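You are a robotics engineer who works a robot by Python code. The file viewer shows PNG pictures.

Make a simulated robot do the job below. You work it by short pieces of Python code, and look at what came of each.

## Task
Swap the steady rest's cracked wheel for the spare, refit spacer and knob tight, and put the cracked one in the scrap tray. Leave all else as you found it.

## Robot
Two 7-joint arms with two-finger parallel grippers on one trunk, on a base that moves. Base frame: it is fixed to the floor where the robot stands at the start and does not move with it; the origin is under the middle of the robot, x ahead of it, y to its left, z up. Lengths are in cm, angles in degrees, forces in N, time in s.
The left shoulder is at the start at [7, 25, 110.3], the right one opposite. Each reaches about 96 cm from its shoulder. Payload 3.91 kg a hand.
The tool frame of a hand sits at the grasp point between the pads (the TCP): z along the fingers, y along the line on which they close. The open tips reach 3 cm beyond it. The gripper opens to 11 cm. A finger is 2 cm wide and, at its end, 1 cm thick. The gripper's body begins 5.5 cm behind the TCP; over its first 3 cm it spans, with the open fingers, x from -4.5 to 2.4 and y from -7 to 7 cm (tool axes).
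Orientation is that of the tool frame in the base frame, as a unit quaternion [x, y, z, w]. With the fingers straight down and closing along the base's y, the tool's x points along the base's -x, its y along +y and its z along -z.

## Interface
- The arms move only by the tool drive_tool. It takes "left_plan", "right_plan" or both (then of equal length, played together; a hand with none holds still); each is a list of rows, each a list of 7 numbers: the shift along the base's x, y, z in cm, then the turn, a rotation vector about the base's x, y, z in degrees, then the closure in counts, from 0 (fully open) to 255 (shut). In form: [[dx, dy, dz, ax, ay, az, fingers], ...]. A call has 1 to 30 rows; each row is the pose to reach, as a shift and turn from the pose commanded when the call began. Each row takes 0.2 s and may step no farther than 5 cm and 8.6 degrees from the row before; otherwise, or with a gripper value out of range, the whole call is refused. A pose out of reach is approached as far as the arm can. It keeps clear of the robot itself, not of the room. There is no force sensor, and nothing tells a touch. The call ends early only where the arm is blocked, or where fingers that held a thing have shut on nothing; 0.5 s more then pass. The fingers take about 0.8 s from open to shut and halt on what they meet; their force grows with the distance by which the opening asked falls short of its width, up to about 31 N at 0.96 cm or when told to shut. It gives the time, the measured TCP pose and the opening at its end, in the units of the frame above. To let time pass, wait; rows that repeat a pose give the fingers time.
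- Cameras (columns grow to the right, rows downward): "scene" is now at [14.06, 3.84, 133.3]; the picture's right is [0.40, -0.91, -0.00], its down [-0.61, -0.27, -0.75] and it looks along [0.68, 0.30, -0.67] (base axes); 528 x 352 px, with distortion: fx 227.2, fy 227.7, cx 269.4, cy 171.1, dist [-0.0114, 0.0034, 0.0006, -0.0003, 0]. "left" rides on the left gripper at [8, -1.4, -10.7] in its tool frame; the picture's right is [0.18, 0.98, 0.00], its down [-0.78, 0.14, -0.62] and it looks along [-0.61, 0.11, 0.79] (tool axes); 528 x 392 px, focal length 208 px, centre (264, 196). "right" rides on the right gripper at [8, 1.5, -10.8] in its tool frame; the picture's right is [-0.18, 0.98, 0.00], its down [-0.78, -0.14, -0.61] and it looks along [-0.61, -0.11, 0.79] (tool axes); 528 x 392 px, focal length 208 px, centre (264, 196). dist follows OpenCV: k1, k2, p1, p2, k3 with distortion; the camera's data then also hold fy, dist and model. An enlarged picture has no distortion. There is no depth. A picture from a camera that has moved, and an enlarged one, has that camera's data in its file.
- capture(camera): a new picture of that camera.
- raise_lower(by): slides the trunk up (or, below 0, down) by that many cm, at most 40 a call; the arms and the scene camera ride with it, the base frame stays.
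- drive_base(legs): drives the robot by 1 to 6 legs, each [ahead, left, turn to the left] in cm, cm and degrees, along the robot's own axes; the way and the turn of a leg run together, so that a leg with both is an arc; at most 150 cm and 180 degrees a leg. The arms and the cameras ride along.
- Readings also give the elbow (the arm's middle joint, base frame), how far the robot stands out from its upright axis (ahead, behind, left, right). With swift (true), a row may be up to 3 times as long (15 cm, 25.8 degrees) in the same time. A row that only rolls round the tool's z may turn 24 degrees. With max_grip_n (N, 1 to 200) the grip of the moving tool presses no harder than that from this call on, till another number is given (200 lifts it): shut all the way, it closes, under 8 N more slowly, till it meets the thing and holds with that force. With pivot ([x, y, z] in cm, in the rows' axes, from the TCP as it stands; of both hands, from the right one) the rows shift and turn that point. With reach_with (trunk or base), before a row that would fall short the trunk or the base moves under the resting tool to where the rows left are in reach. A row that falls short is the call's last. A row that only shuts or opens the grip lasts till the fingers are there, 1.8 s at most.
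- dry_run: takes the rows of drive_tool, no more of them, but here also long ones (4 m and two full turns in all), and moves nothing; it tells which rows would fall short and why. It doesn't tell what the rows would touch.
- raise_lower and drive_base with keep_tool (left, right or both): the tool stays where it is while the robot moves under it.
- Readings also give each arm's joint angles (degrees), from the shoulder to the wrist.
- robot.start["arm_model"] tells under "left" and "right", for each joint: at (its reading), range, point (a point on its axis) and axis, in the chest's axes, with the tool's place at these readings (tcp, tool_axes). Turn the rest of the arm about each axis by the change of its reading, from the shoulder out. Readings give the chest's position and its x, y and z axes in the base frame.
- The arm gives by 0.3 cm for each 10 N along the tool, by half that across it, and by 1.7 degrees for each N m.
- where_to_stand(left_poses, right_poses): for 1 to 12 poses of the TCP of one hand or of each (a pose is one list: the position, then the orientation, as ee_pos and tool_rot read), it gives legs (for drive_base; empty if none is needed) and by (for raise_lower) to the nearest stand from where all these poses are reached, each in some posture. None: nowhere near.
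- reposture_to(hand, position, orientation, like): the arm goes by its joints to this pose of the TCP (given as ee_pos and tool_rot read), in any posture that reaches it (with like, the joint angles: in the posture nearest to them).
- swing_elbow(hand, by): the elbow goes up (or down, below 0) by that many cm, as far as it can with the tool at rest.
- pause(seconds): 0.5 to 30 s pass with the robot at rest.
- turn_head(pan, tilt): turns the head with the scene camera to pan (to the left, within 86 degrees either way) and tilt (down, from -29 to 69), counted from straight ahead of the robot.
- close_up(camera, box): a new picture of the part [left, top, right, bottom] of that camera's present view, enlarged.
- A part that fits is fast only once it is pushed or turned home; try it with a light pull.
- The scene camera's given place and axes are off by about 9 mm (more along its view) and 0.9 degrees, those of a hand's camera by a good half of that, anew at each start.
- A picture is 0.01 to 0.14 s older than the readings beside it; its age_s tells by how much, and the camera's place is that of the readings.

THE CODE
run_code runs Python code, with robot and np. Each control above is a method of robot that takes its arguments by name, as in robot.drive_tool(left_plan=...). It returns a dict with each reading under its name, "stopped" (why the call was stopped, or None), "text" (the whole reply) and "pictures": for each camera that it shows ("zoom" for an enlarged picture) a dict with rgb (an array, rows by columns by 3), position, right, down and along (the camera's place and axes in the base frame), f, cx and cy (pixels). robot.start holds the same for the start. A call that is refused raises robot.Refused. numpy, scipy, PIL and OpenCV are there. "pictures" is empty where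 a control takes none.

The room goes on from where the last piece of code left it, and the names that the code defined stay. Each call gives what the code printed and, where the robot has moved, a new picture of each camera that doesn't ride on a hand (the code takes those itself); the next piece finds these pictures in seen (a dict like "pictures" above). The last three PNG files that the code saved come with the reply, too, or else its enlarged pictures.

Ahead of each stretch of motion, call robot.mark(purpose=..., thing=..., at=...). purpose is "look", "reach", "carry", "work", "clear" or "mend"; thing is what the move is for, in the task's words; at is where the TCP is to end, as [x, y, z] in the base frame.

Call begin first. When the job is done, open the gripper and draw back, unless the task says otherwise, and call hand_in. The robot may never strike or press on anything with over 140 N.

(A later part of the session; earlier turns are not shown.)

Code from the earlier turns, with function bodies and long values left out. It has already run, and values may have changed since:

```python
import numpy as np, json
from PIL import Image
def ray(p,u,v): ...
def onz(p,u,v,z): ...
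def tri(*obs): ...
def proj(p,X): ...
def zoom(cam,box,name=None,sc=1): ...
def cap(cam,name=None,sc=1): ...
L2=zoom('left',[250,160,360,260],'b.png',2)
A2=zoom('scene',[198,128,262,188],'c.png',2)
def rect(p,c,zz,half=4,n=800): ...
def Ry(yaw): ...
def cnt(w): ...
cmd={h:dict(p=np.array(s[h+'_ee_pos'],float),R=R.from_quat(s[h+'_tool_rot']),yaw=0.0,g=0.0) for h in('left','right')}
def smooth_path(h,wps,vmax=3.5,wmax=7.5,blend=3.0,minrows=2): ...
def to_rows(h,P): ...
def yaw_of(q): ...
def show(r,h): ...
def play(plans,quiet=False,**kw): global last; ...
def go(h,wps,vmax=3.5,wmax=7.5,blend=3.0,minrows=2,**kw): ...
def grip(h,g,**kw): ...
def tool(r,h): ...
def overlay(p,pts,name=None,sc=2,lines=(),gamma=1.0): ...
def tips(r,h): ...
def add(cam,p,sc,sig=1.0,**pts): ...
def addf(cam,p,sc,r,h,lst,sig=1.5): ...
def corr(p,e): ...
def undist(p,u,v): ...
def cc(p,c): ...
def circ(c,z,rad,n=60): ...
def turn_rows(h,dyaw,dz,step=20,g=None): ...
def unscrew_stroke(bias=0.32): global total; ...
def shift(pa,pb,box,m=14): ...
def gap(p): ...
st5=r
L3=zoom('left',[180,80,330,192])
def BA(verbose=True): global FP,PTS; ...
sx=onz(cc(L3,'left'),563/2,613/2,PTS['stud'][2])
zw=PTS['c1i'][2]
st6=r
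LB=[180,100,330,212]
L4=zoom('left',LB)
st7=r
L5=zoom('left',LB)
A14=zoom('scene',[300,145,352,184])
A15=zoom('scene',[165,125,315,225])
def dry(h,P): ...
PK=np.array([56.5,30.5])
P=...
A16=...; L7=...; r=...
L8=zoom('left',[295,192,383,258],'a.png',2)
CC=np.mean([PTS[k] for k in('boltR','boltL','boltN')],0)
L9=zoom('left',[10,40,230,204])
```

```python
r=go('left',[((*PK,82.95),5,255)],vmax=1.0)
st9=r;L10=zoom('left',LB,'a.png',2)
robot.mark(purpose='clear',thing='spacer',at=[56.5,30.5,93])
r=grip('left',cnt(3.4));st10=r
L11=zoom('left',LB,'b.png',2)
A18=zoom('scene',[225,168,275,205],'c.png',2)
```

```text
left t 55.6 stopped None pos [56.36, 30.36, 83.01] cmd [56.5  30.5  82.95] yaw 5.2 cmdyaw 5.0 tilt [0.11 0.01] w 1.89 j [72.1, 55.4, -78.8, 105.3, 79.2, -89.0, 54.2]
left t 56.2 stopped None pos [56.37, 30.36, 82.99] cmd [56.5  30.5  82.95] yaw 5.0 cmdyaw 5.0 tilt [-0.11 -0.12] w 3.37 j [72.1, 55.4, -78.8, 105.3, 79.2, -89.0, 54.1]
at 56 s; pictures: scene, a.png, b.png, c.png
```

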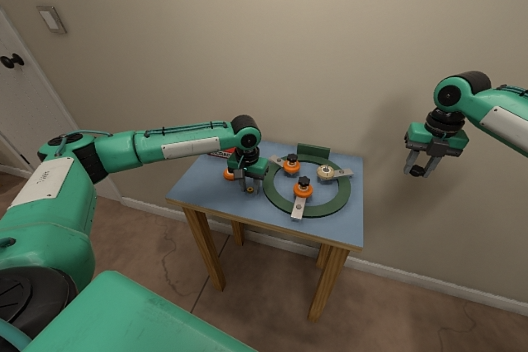

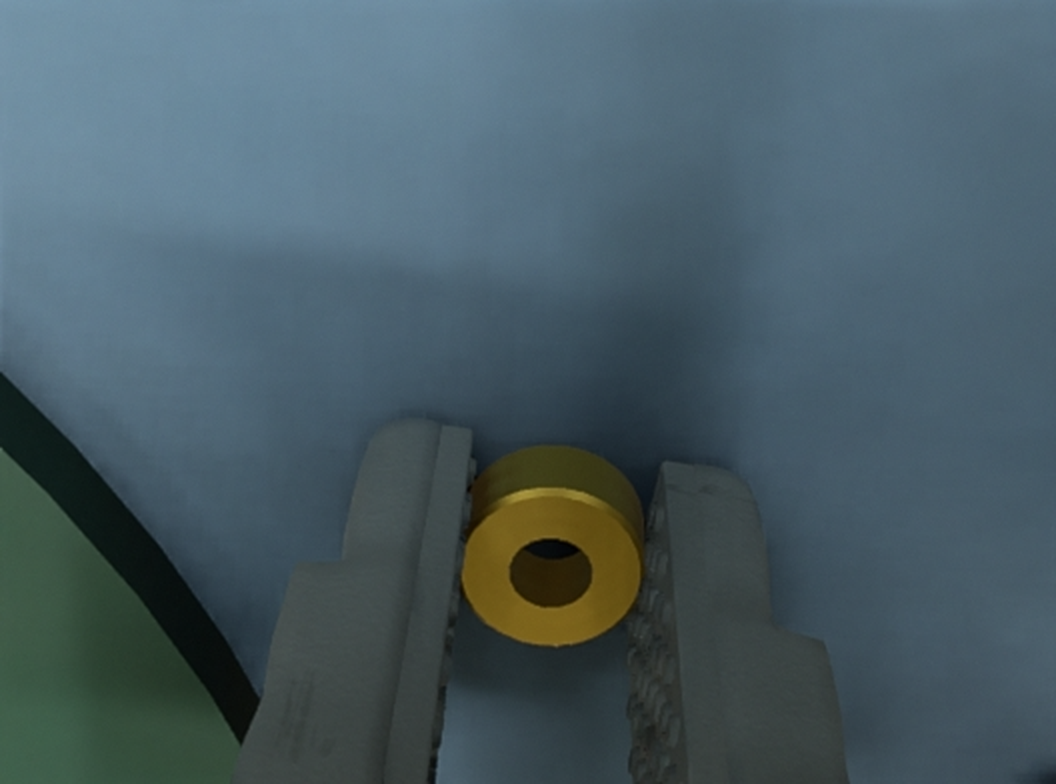

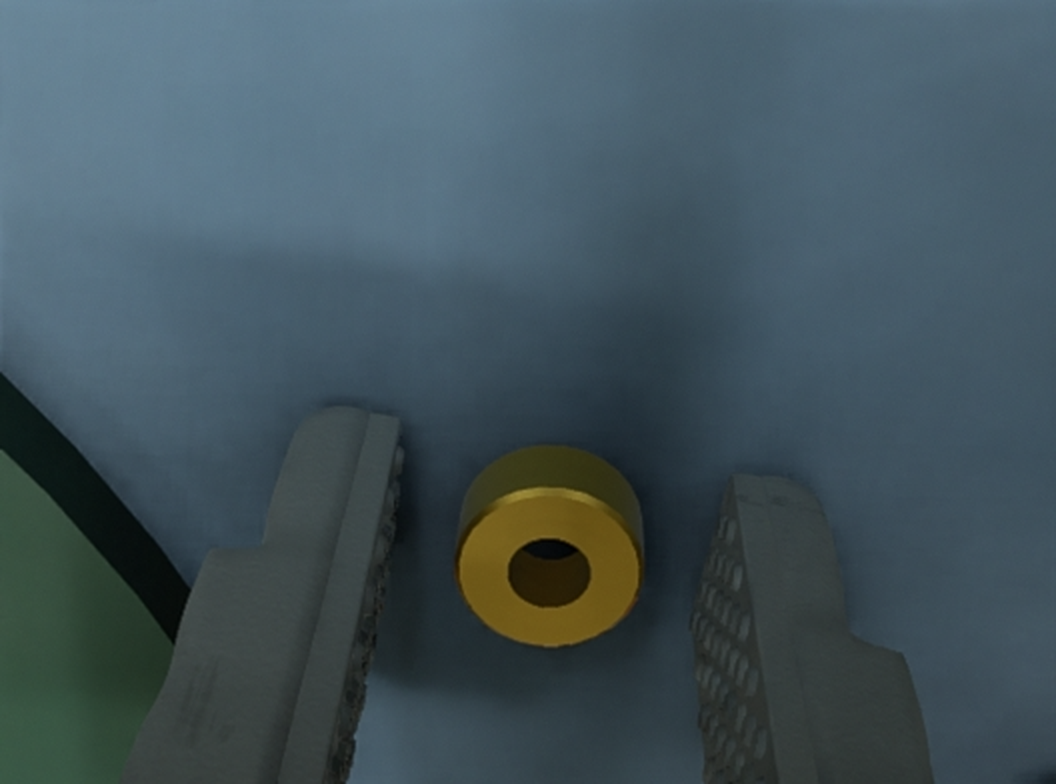

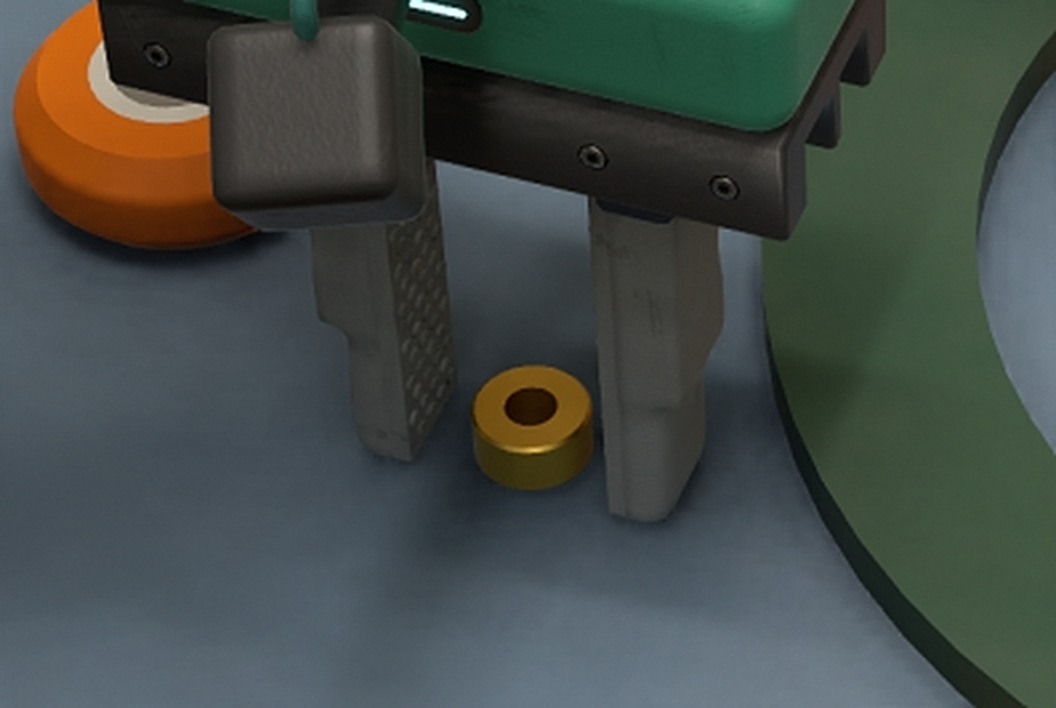

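```python
SC=np.array([71.5,10.12])
P=smooth_path('left',[((*PK,93),5,cnt(5)),((*SC,93),5,cnt(7.6)),((*SC,85.25),5,cnt(7.6))],vmax=3.0,blend=2.5)
if dry('left',P):
    robot.mark(purpose='reach',thing='cracked wheel',at=[71.45,10.0,85.3])
    r=play({'left':P});st11=r
    L12=zoom('left',[170,90,350,224])
    overlay(cc(L12,'left'),tips(r,'left'),'a.png',gamma=.8,lines=[circ(sx,zw,1.5),circ(sx,86.42,.31)])
    A19=zoom('scene',[300,148,352,187],'b.png',2)
```

```text
16 every row is in reach
left t 60.5 stopped None pos [71.52, 10.19, 85.35] cmd [71.5  10.12 85.25] yaw 5.3 cmdyaw 5.0 tilt [0.21 0.35] w 7.69 j [79.9, 19.2, -80.8, 68.5, 78.4, -91.8, 53.6]
at 61 s; pictures: scene, a.png, b.png
```

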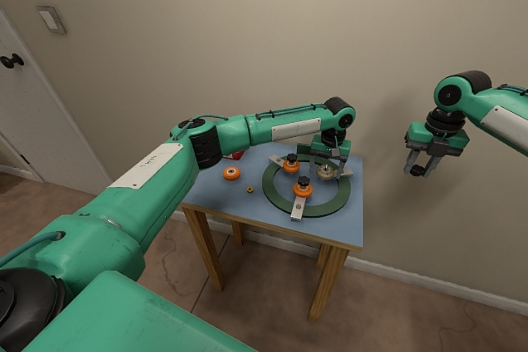

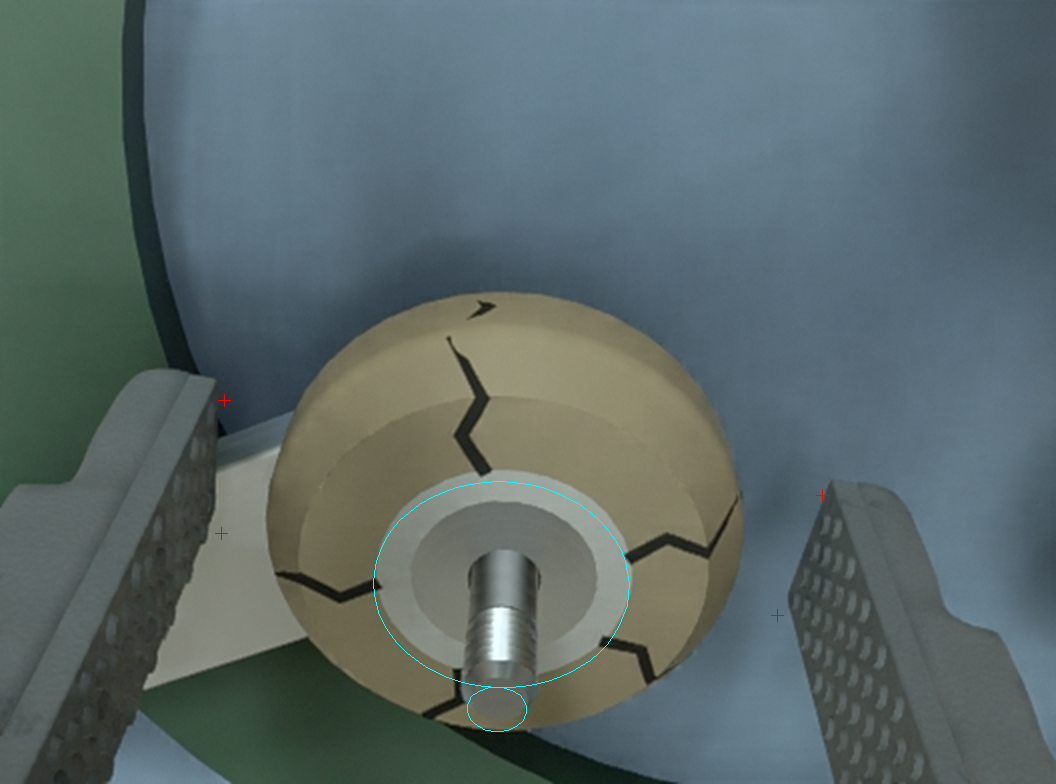

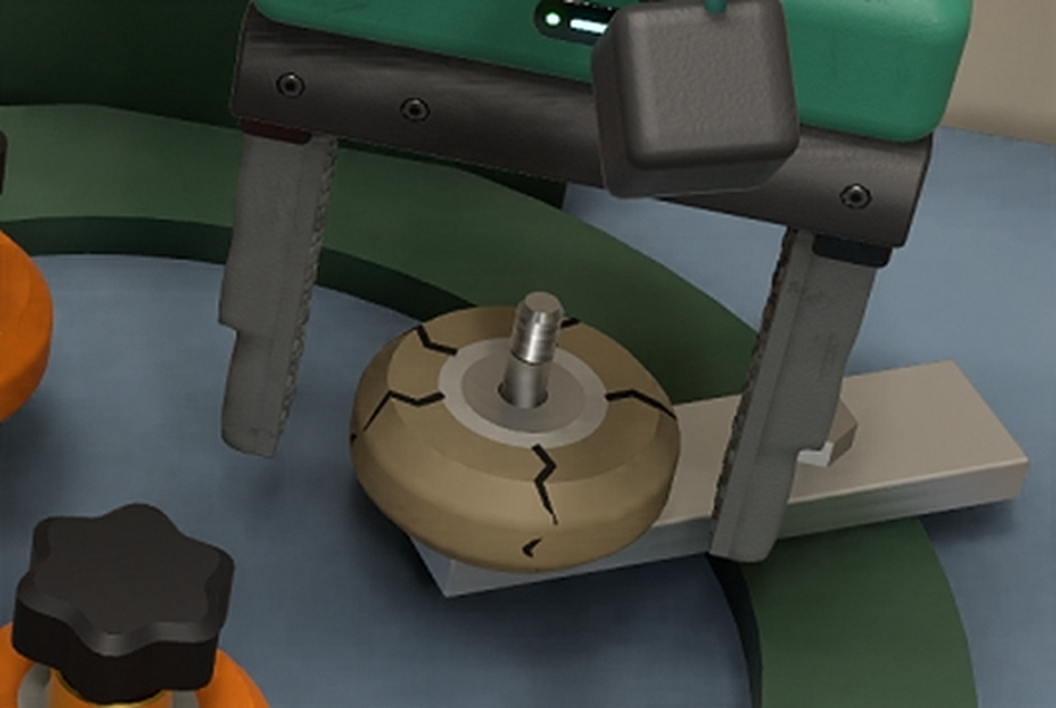

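```python
SC=np.array([71.45,10.0])
r=play({'left':[np.r_[SC,85.25,5,255]]},max_grip_n=25);st12=r
LW=[170,90,350,224]
L13=zoom('left',LW)
overlay(cc(L13,'left'),tips(r,'left'),'a.png',gamma=.8,lines=[circ(sx,zw,1.5),circ(sx,86.42,.31)])
a2=cc(A2,'scene')
for zt in (83.2,83.6,84): print(zt,[onz(a2,u/2,v/2,zt) for u,v in((235,212),(625,292),(755,93))],onz(cc(L2,'left'),392/2,574/2,zt))
print('base',[onz(a2,u/2,v/2,79.85) for u,v in((256,315),(625,386))])
A20=zoom('scene',[300,148,352,187],'b.png',2)
```

```text
left t 61.5 stopped None pos [71.54, 9.99, 85.28] cmd [71.45 10.   85.25] yaw 4.8 cmdyaw 5.0 tilt [ 0.12 -0.11] w 5.67 j [79.7, 19.3, -80.5, 68.8, 78.5, -91.6, 53.4]
83.2 [array([67.95, 55.33, 83.2 ]), array([69.25, 41.7 , 83.2 ]), array([80.81, 43.19, 83.2 ])] [69.34 41.57 83.2 ]
83.6 [array([67.51, 54.92, 83.6 ]), array([68.8, 41.4, 83.6]), array([80.27, 42.88, 83.6 ])] [68.92 41.42 83.6 ]
84 [array([67.07, 54.52, 84.  ]), array([68.35, 41.1 , 84.  ]), array([79.73, 42.57, 84.  ])] [68.5  41.27 84.  ]
base [array([67.07, 54.64, 79.85]), array([68.69, 41.74, 79.85])]
at 62 s; pictures: scene, a.png, b.png
```

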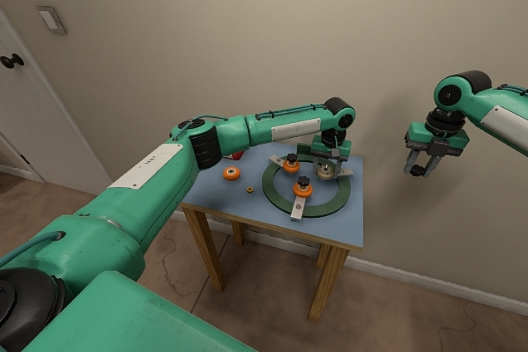

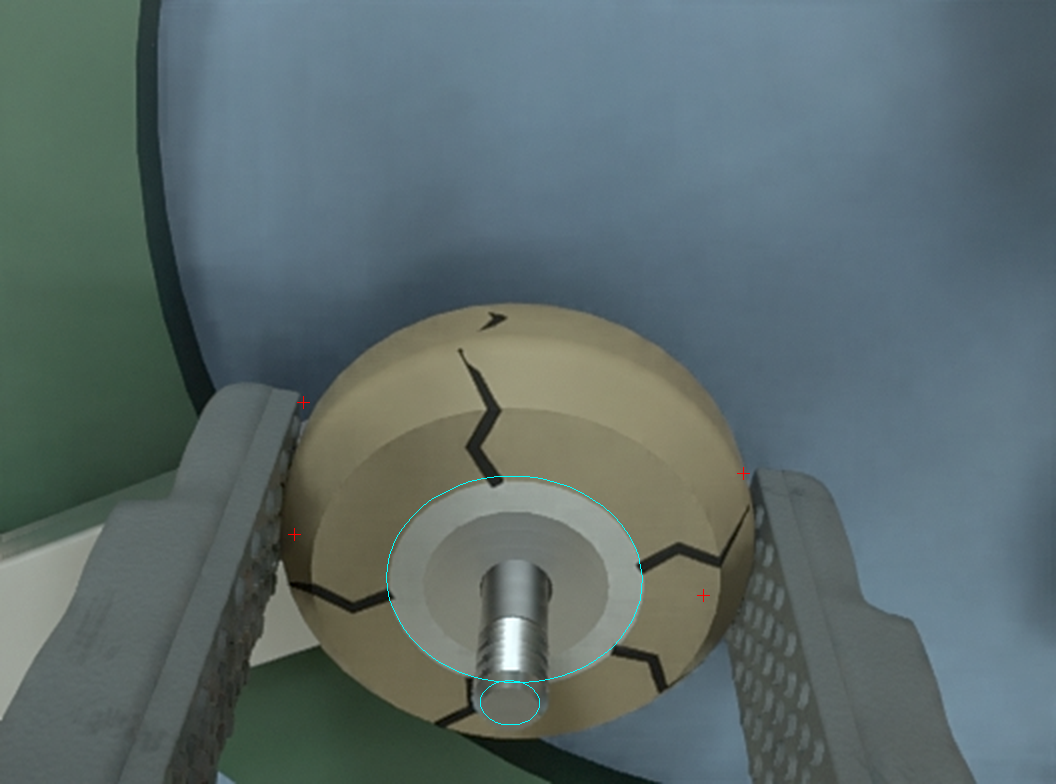

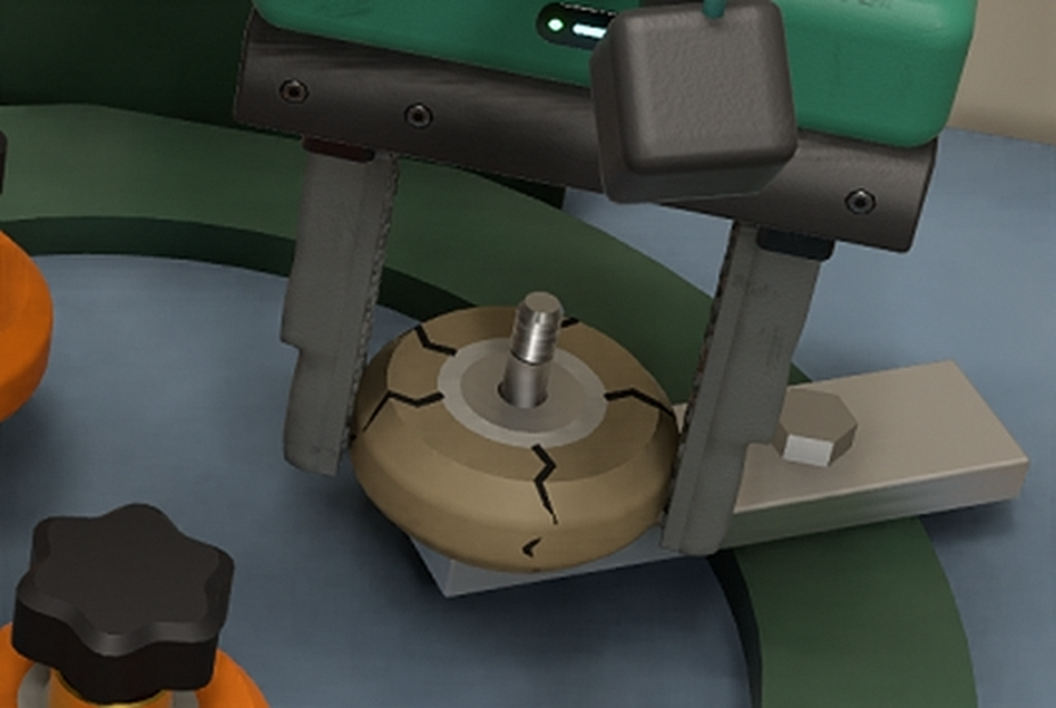

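```python
TR=np.array([73.5,48.4])
pre=[np.r_[SC+[0.02,0],zz,5,255] for zz in (85.7,86.6,87.8,89.2,90.8)]
c=cmd['left'];save=dict(c);c['p']=pre[-1][:3]
P=smooth_path('left',[((*SC,94.5),5,255),((*TR,93),6.5,255),((*TR,84.3),6.5,255)],vmax=3.5,blend=3)
c.update(save)
P=np.vstack([pre,P]);print(P[:10])
if dry('left',P):
    robot.mark(purpose='carry',thing='cracked wheel to the scrap tray',at=[73.5,48.4,83.5])
    r=play({'left':P});st13=r
    L14=cap('left','a.png',2)
    A21=zoom('scene',[190,115,270,175],'b.png',2)
    A22=zoom('scene',[306,155,346,185],'c.png',2)
```

```text
[[ 71.47  10.    85.7    5.   255.  ]
 [ 71.47  10.    86.6    5.   255.  ]
 [ 71.47  10.    87.8    5.   255.  ]
 [ 71.47  10.    89.2    5.   255.  ]
 [ 71.47  10.    90.8    5.   255.  ]
 [ 71.46  10.    92.18   5.   255.  ]
 [ 71.52  11.35  94.24   5.05 255.  ]
 [ 71.7   14.78  94.31   5.19 255.  ]
 [ 71.89  18.21  94.18   5.32 255.  ]
 [ 72.07  21.65  94.05   5.45 255.  ]]
21 every row is in reach
left t 66.7 stopped None pos [73.47, 48.45, 84.5] cmd [73.5 48.4 84.3] yaw 6.4 cmdyaw 6.5 tilt [0.33 0.25] w 5.68 j [79.0, 45.3, -78.3, 55.0, 81.2, -88.2, 15.3]
at 67 s; pictures: scene, a.png, b.png, c.png
```

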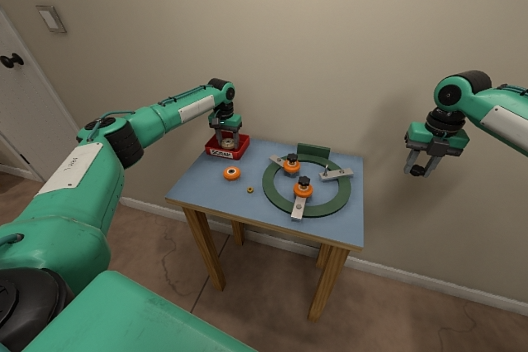

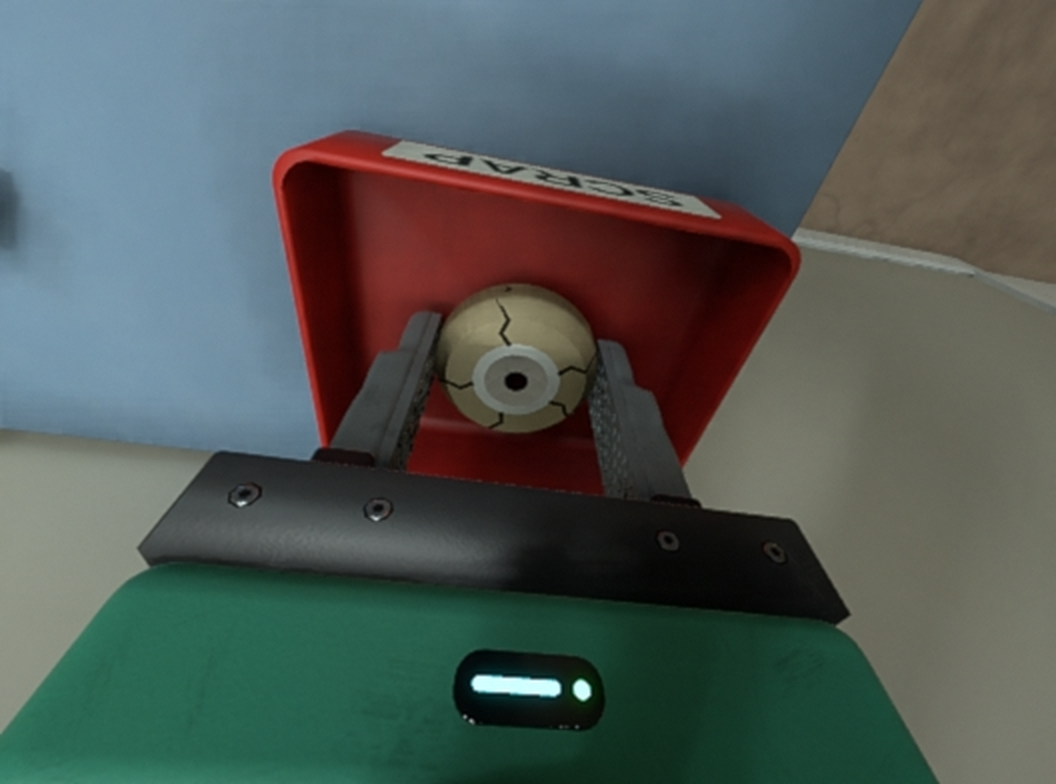

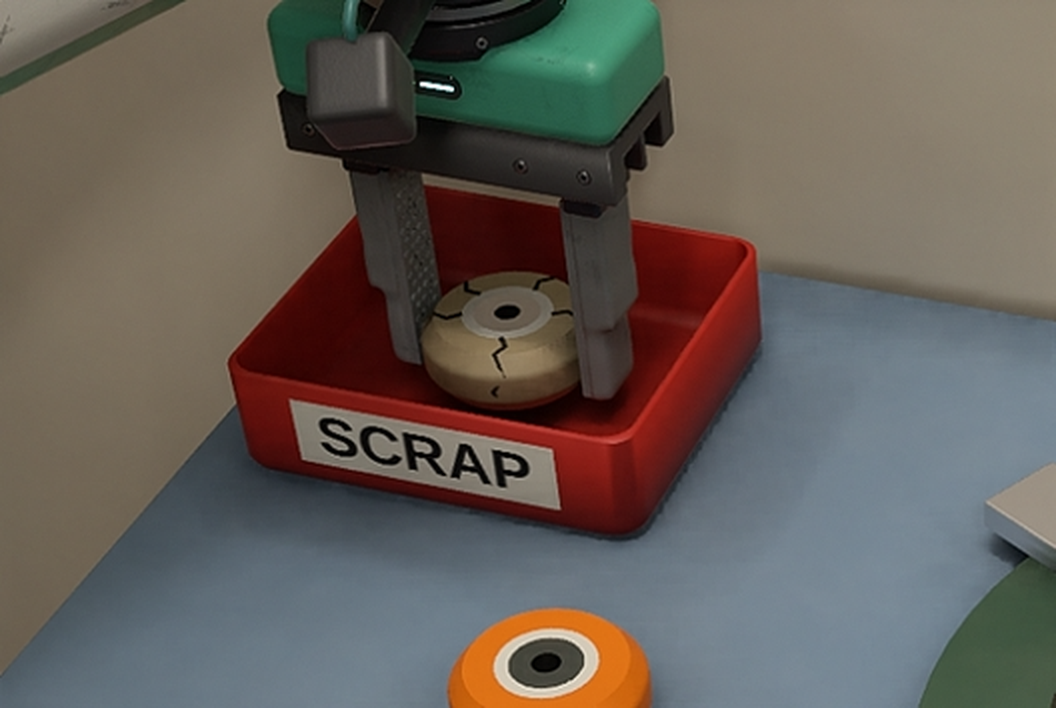

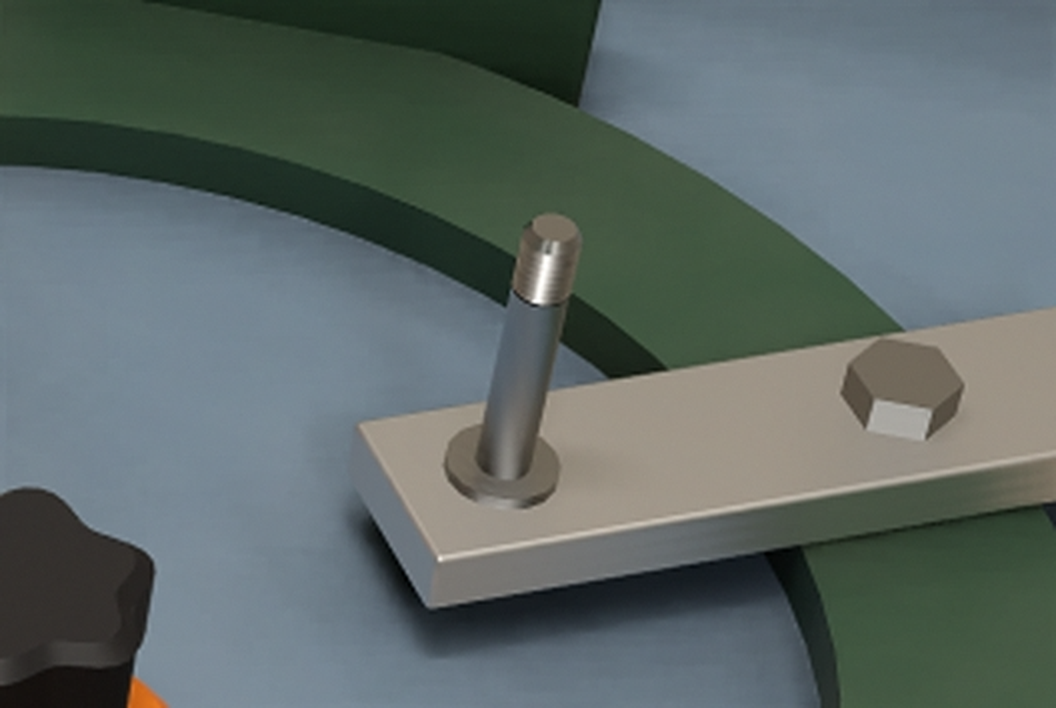

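```python
L15=zoom('left',LW)
sp=onz(cc(L8,'left'),543/2,511/2,82.1);print(sp)
r=play({'left':[np.r_[TR,83.65,6.5,255],np.r_[TR,83.25,6.5,255],np.r_[TR,83.2,6.5,255]]})
robot.mark(purpose='clear',thing='cracked wheel',at=[73.5,48.4,90])
r=grip('left',cnt(7.4))
L16=zoom('left',LW,'a.png',2)
SP=sp[:2]+[0.2,0.05]
P=smooth_path('left',[((*TR,90.5),6.5,cnt(7.4)),((*SP,90),5,cnt(7.8)),((*SP,83.0),5,cnt(7.6))],vmax=2.8,blend=2.5)
if dry('left',P):
    robot.mark(purpose='reach',thing='spare wheel',at=[float(SP[0]),float(SP[1]),83.05])
    r=play({'left':P});st14=r
    L17=zoom('left',LW)
    overlay(cc(L17,'left'),tips(r,'left'),'b.png',gamma=.8,lines=[circ(sp,82.1,1.47)])
    A23=zoom('scene',[190,125,280,200],'c.png',2)
```

```text
[60.18 39.37 82.1 ]
left t 67.5 stopped None pos [73.41, 48.47, 83.53] cmd [73.5 48.4 83.2] yaw 6.4 cmdyaw 6.5 tilt [0.33 0.25] w 5.68 j [78.1, 45.2, -78.2, 54.8, 81.0, -87.4, 15.2]
left t 68.1 stopped None pos [73.39, 48.48, 83.49] cmd [73.5 48.4 83.2] yaw 6.4 cmdyaw 6.5 tilt [0.22 0.13] w 7.36 j [78.0, 45.2, -78.2, 54.5, 81.1, -87.3, 15.0]
12 every row is in reach
left t 70.9 stopped None pos [60.18, 39.1, 83.1] cmd [60.38 39.42 83.  ] yaw 4.9 cmdyaw 5.0 tilt [0.22 0.24] w 7.67 j [73.0, 59.4, -78.5, 94.9, 80.8, -87.3, 39.7]
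at 71 s; pictures: scene, a.png, b.png, c.png
```

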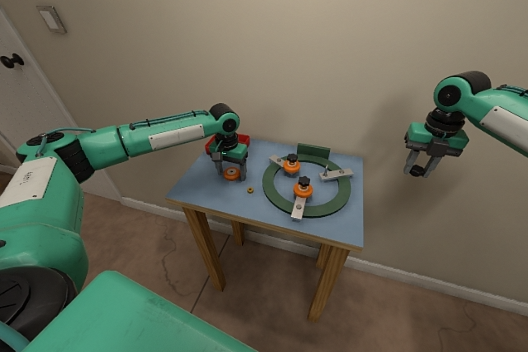

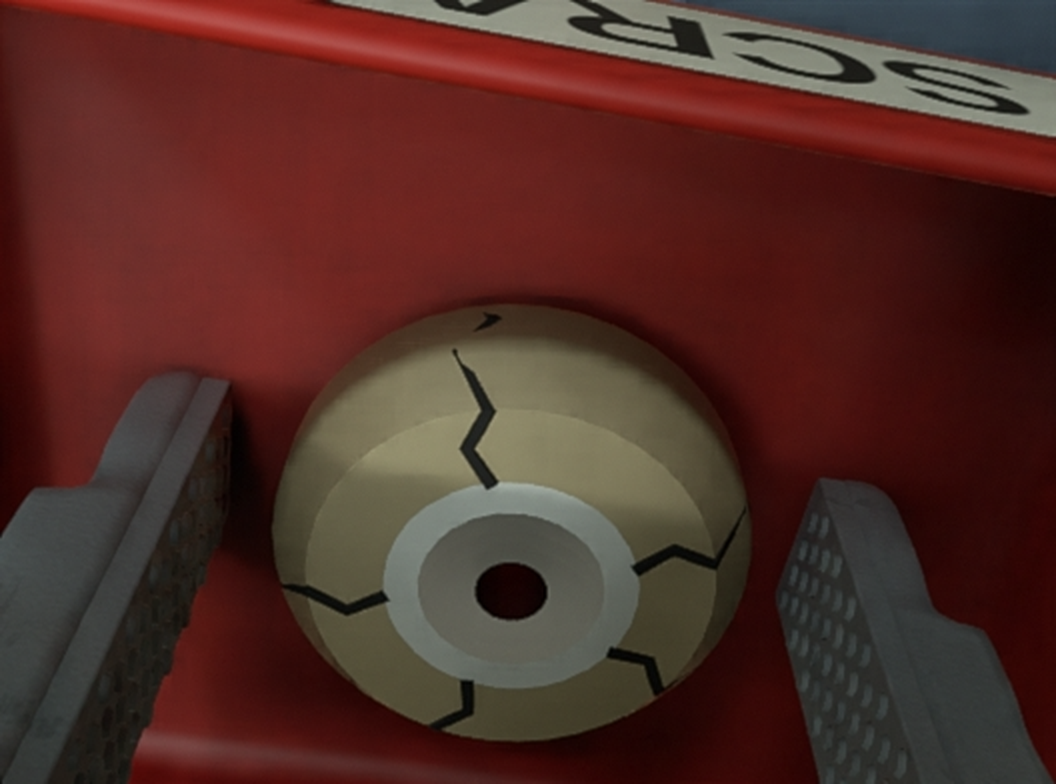

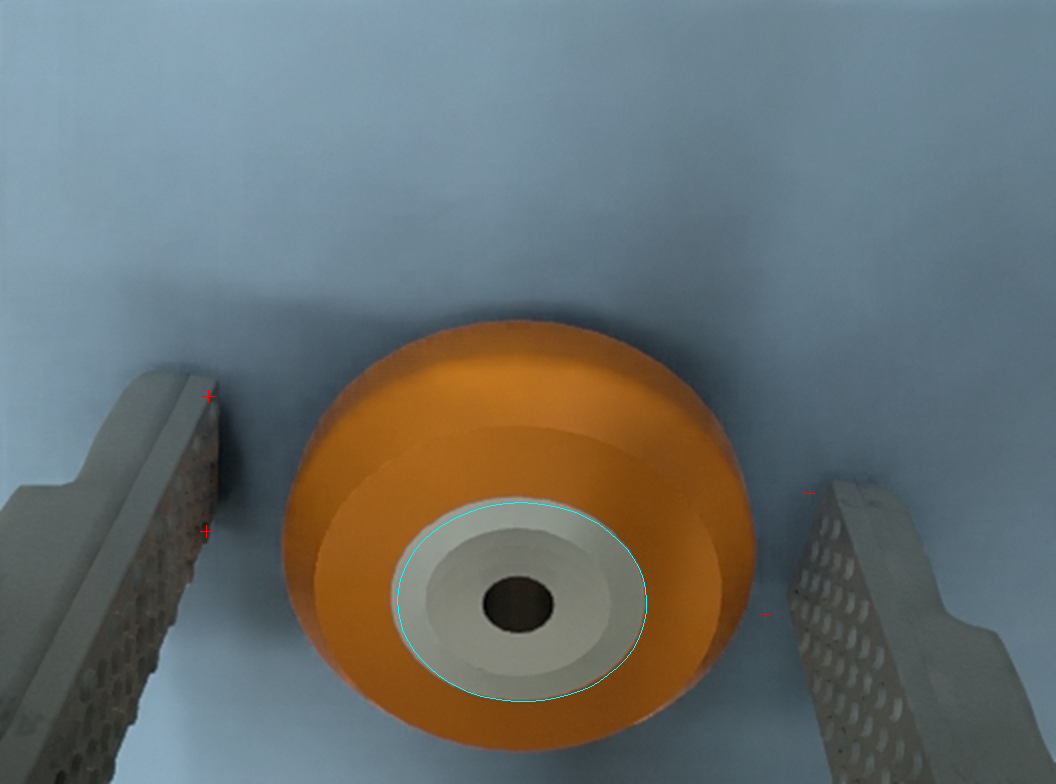

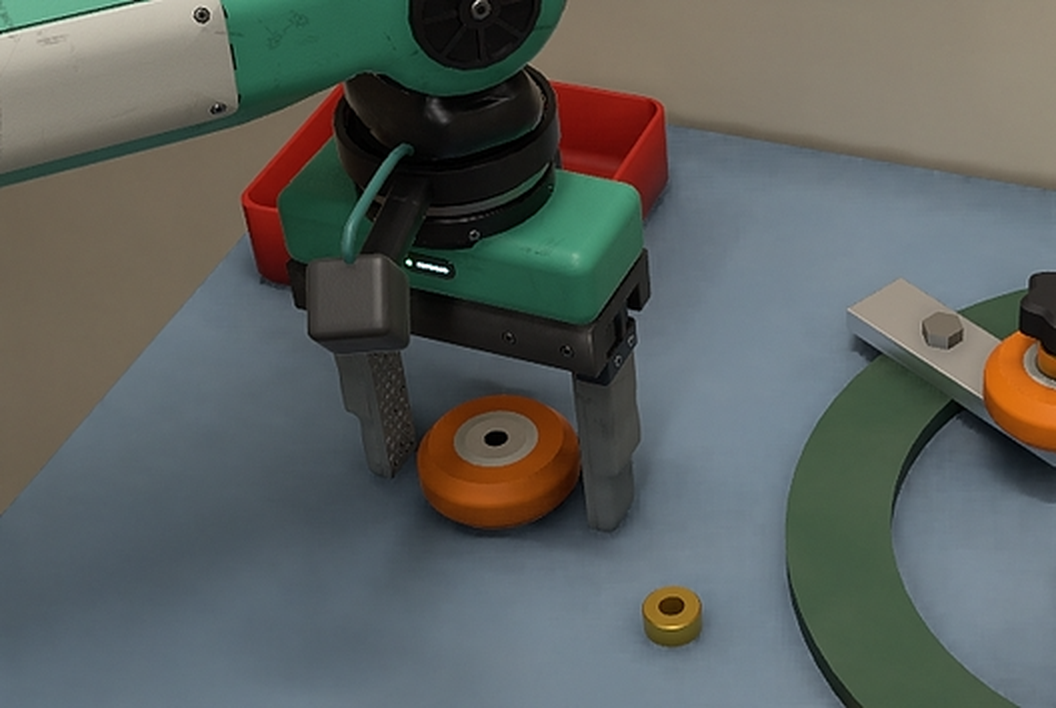

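```python
SP=SP+[0.15,0.03]
r=play({'left':[np.r_[SP,83.0,5,255]]},max_grip_n=25);st15=r
L18=zoom('left',LW,'a.png',2)
Image.fromarray(L15['rgb']).resize((1056,784),Image.LANCZOS).save('b.png')
from scipy.ndimage import map_coordinates,gaussian_filter
def toolcam(p,r,h):
    T,Q=tool(r,h);q=cc(p,h);Qi=Q.inv()
    q['position']=Qi.apply(q['position']-T)
    for k in('right','down','along'): q[k]=Qi.apply(q[k])
    return q
for p,rr in((L18,st15),(L15,st13),(L13,st12),(L12,st11),(L5,st7),(L4,st6),(L3,st5)):
    q=toolcam(p,rr,'left');print(q['position'],q['right'].round(4)*100,q['along'].round(4)*100)
```

```text
left t 72.3 stopped None pos [60.41, 39.37, 83.12] cmd [60.53 39.45 83.  ] yaw 4.9 cmdyaw 5.0 tilt [-0.    0.11] w 5.6 j [73.0, 59.3, -78.4, 94.3, 80.9, -87.4, 39.2]
[  8.44  -1.14 -10.59] [17.99 98.37 -0.38] [-59.9   11.27  79.27]
[  8.55  -1.05 -10.49] [18.05 98.36 -0.24] [-59.71  11.16  79.43]
[  8.57  -1.15 -10.66] [18.31 98.31 -0.28] [-60.1   11.41  79.11]
[  8.6   -1.21 -10.57] [18.16 98.33 -0.39] [-59.87  11.36  79.29]
[  8.5   -1.24 -10.42] [18.1  98.35 -0.6 ] [-60.02  11.53  79.16]
[  8.41  -0.97 -10.52] [18.06 98.36 -0.12] [-59.81  11.07  79.38]
[  8.44  -1.02 -10.65] [17.91 98.38 -0.41] [-59.88  11.25  79.3 ]
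at 72 s; pictures: scene, a.png, b.png
```

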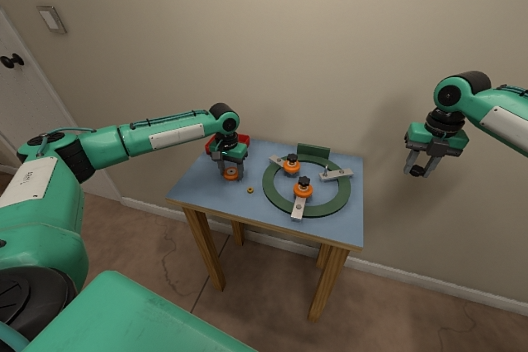

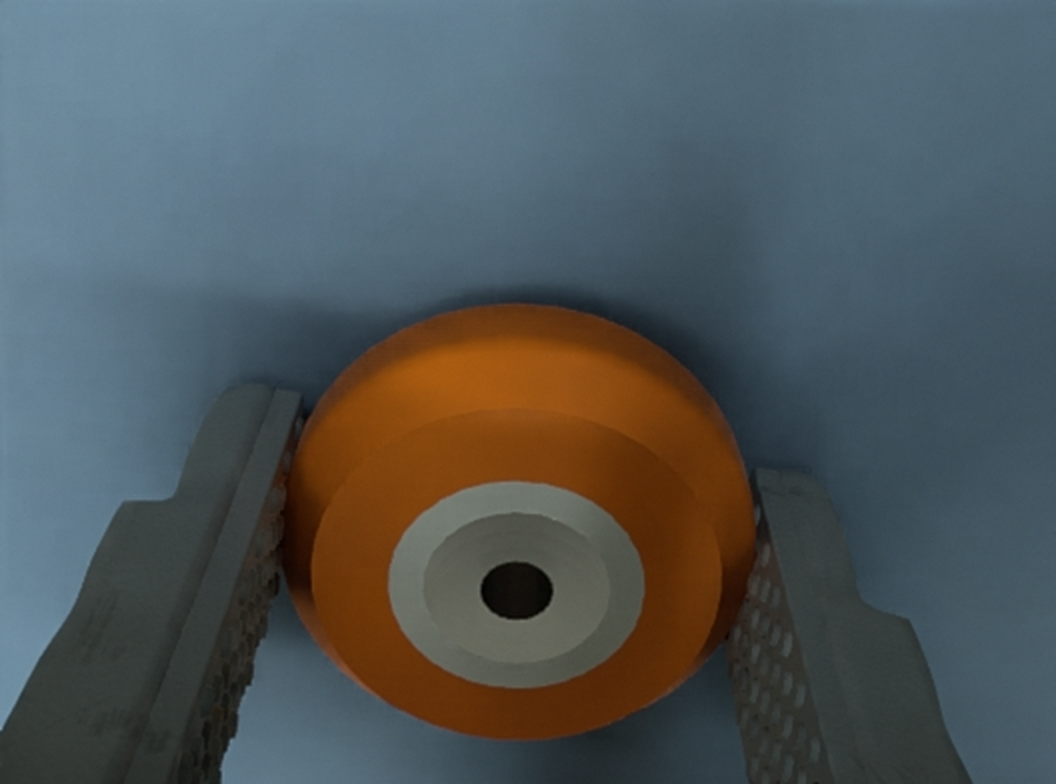

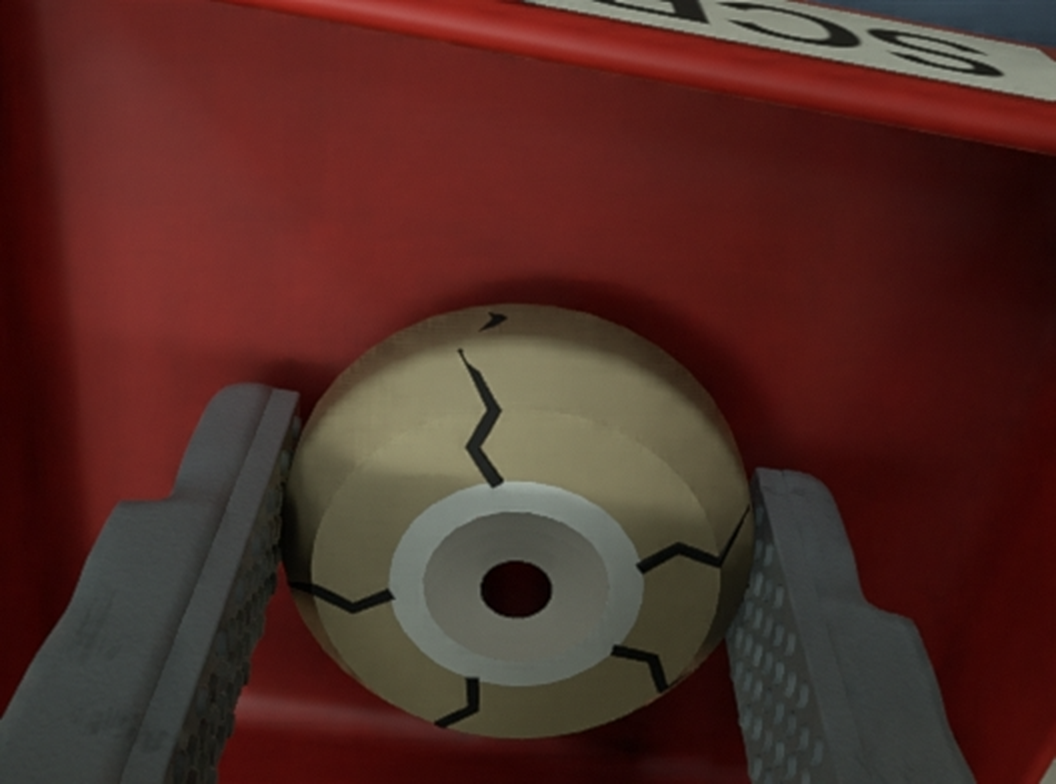

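```python
RB=[0,55,124,147];AB=[300,145,352,184]
RS=zoom('right',RB,'a.png',2);AS=zoom('scene',AB)
SC=np.array([71.45,10.0])
P=smooth_path('left',[((*SP,94),5,255),((*SC,94),5,255),((*SC,90.3),5,255)],vmax=3.0,blend=2.5)
if dry('left',P):
    robot.mark(purpose='carry',thing='spare wheel onto the stud',at=[71.45,10.0,85.3])
    r=play({'left':P});st16=r
    L19=zoom('left',LW)
    overlay(cc(L19,'left'),[PTS['boltR'],PTS['armRin'],np.r_[PTS['armRin'][:2],81.85]],'b.png',gamma=.8,lines=[circ(PTS['stud'],82.05,.8)])
    A24=zoom('scene',AB);R12=zoom('right',RB)
    im=Image.new('RGB',(1056,784))
    for i,p in enumerate((AS,A24,RS,R12)): im.paste(Image.fromarray(p['rgb']),((i%2)*528,(i//2)*392))
    im.save('c.png')
```

```text
17 every row is in reach
left t 76.5 stopped None pos [71.29, 9.9, 90.25] cmd [71.45 10.   90.3 ] yaw 4.9 cmdyaw 5.0 tilt [-0.    0.11] w 5.6 j [83.2, 19.3, -78.9, 69.5, 80.6, -95.9, 54.0]
at 77 s; pictures: scene, a.png, b.png, c.png
```

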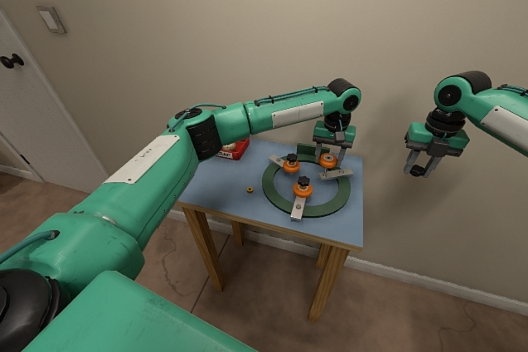

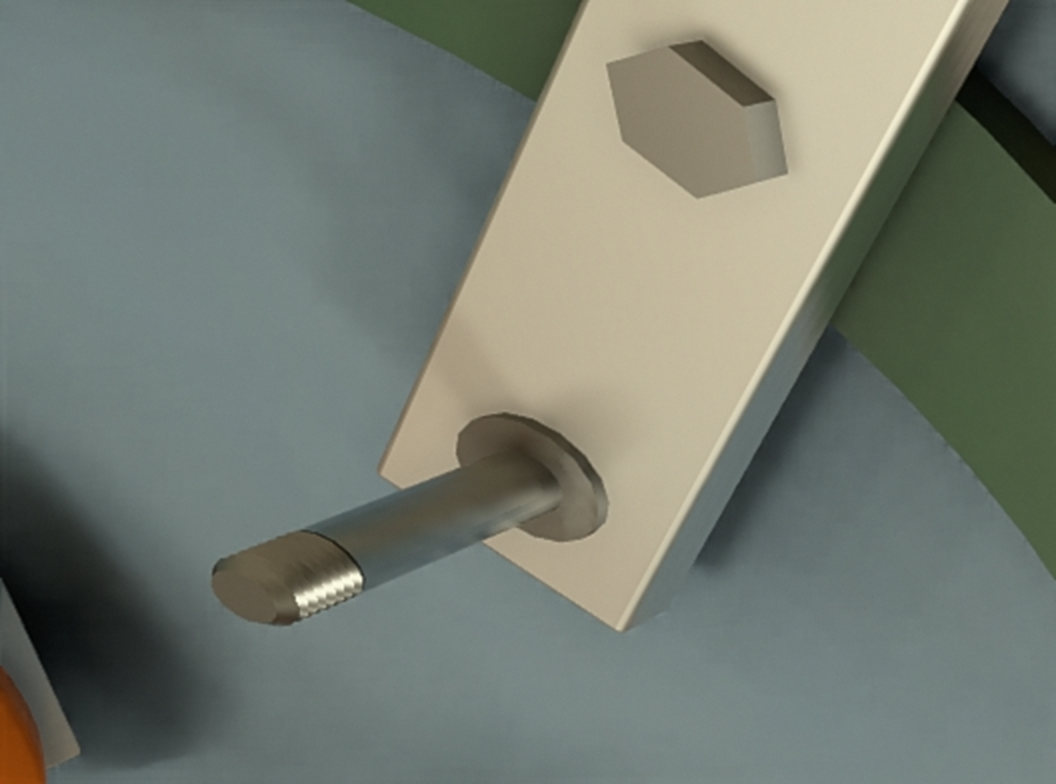

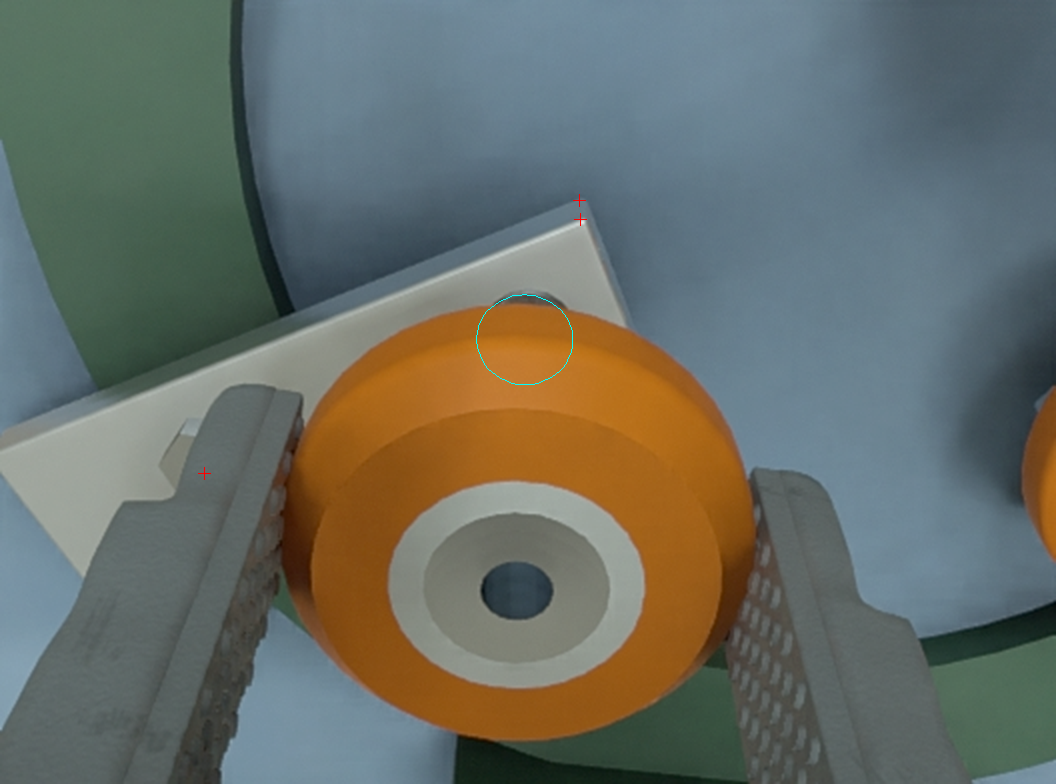

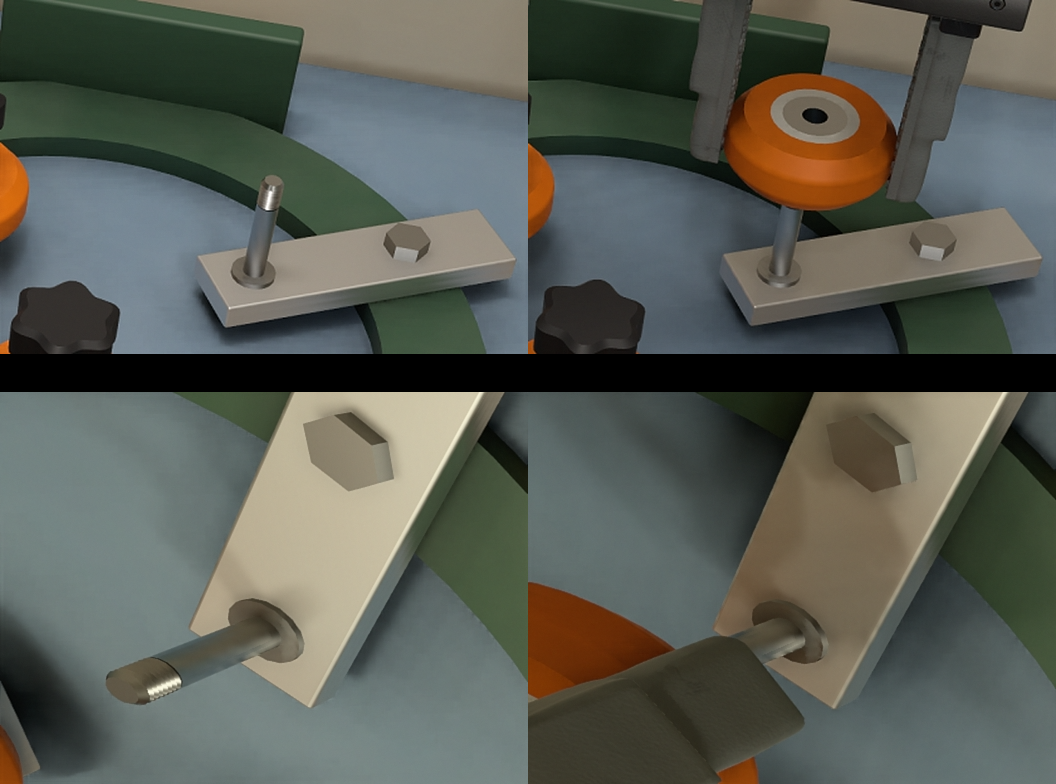

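```python
def tocam(p,X): return np.array([p['right'],p['down'],p['along']])@(np.array(X)-p['position'])
def fromcam(p,x): return p['position']+np.array([p['right'],p['down'],p['along']]).T@x
l13=cc(L13,'left');wc=tocam(l13,onz(l13,517/2,590.5/2,84.35))
l19=cc(L19,'left');W=fromcam(l19,wc)
uv=proj(l19,np.r_[PTS['stud'][:2],82.05])+[2.5,-.25]
ST=onz(l19,*uv,82.05);print('wheel top',W,'stud',ST,'err',W-ST)
a24=cc(A24,'scene')
d=shift(AS,A24,(440,500,900,660));print(d)
as_=cc(AS,'scene');stS=onz(a24,*(np.array([273,181.5])+d),86.42);print('scene stud',stS,'collar',onz(a24,*(np.array([253.5,272])+d),82.05),'wheel',onz(a24,815-528,115.5,W[2]))
overlay(a24,[],'a.png',lines=[circ(stS,W[2],1.5),circ(stS,W[2],.42),circ(stS,82.05,.85)])
overlay(as_,[PTS['stud']],'b.png',lines=[circ(PTS['stud'],82.05,.85)])
overlay(cc(A20,'scene'),[PTS['stud']],'c.png',lines=[circ(PTS['stud'],84.35,1.5)])
print(L13['position'],L19['position'],st12['left_joint angles'],st16['left_joint angles'])
```

```text
wheel top [71.25  9.92 89.32] stud [71.4  10.04 82.05] err [-0.14 -0.12  7.27]
[-2.  -1.5]
scene stud [71.36  9.94 86.42] collar [71.4   9.94 82.05] wheel [71.38  9.87 89.32]
[63.61  7.84 96.02] [ 63.5    7.69 101.02] [79.7, 19.3, -80.5, 68.8, 78.5, -91.6, 53.4] [83.2, 19.3, -78.9, 69.5, 80.6, -95.9, 54.0]
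at 77 s; pictures: a.png, b.png, c.png
```

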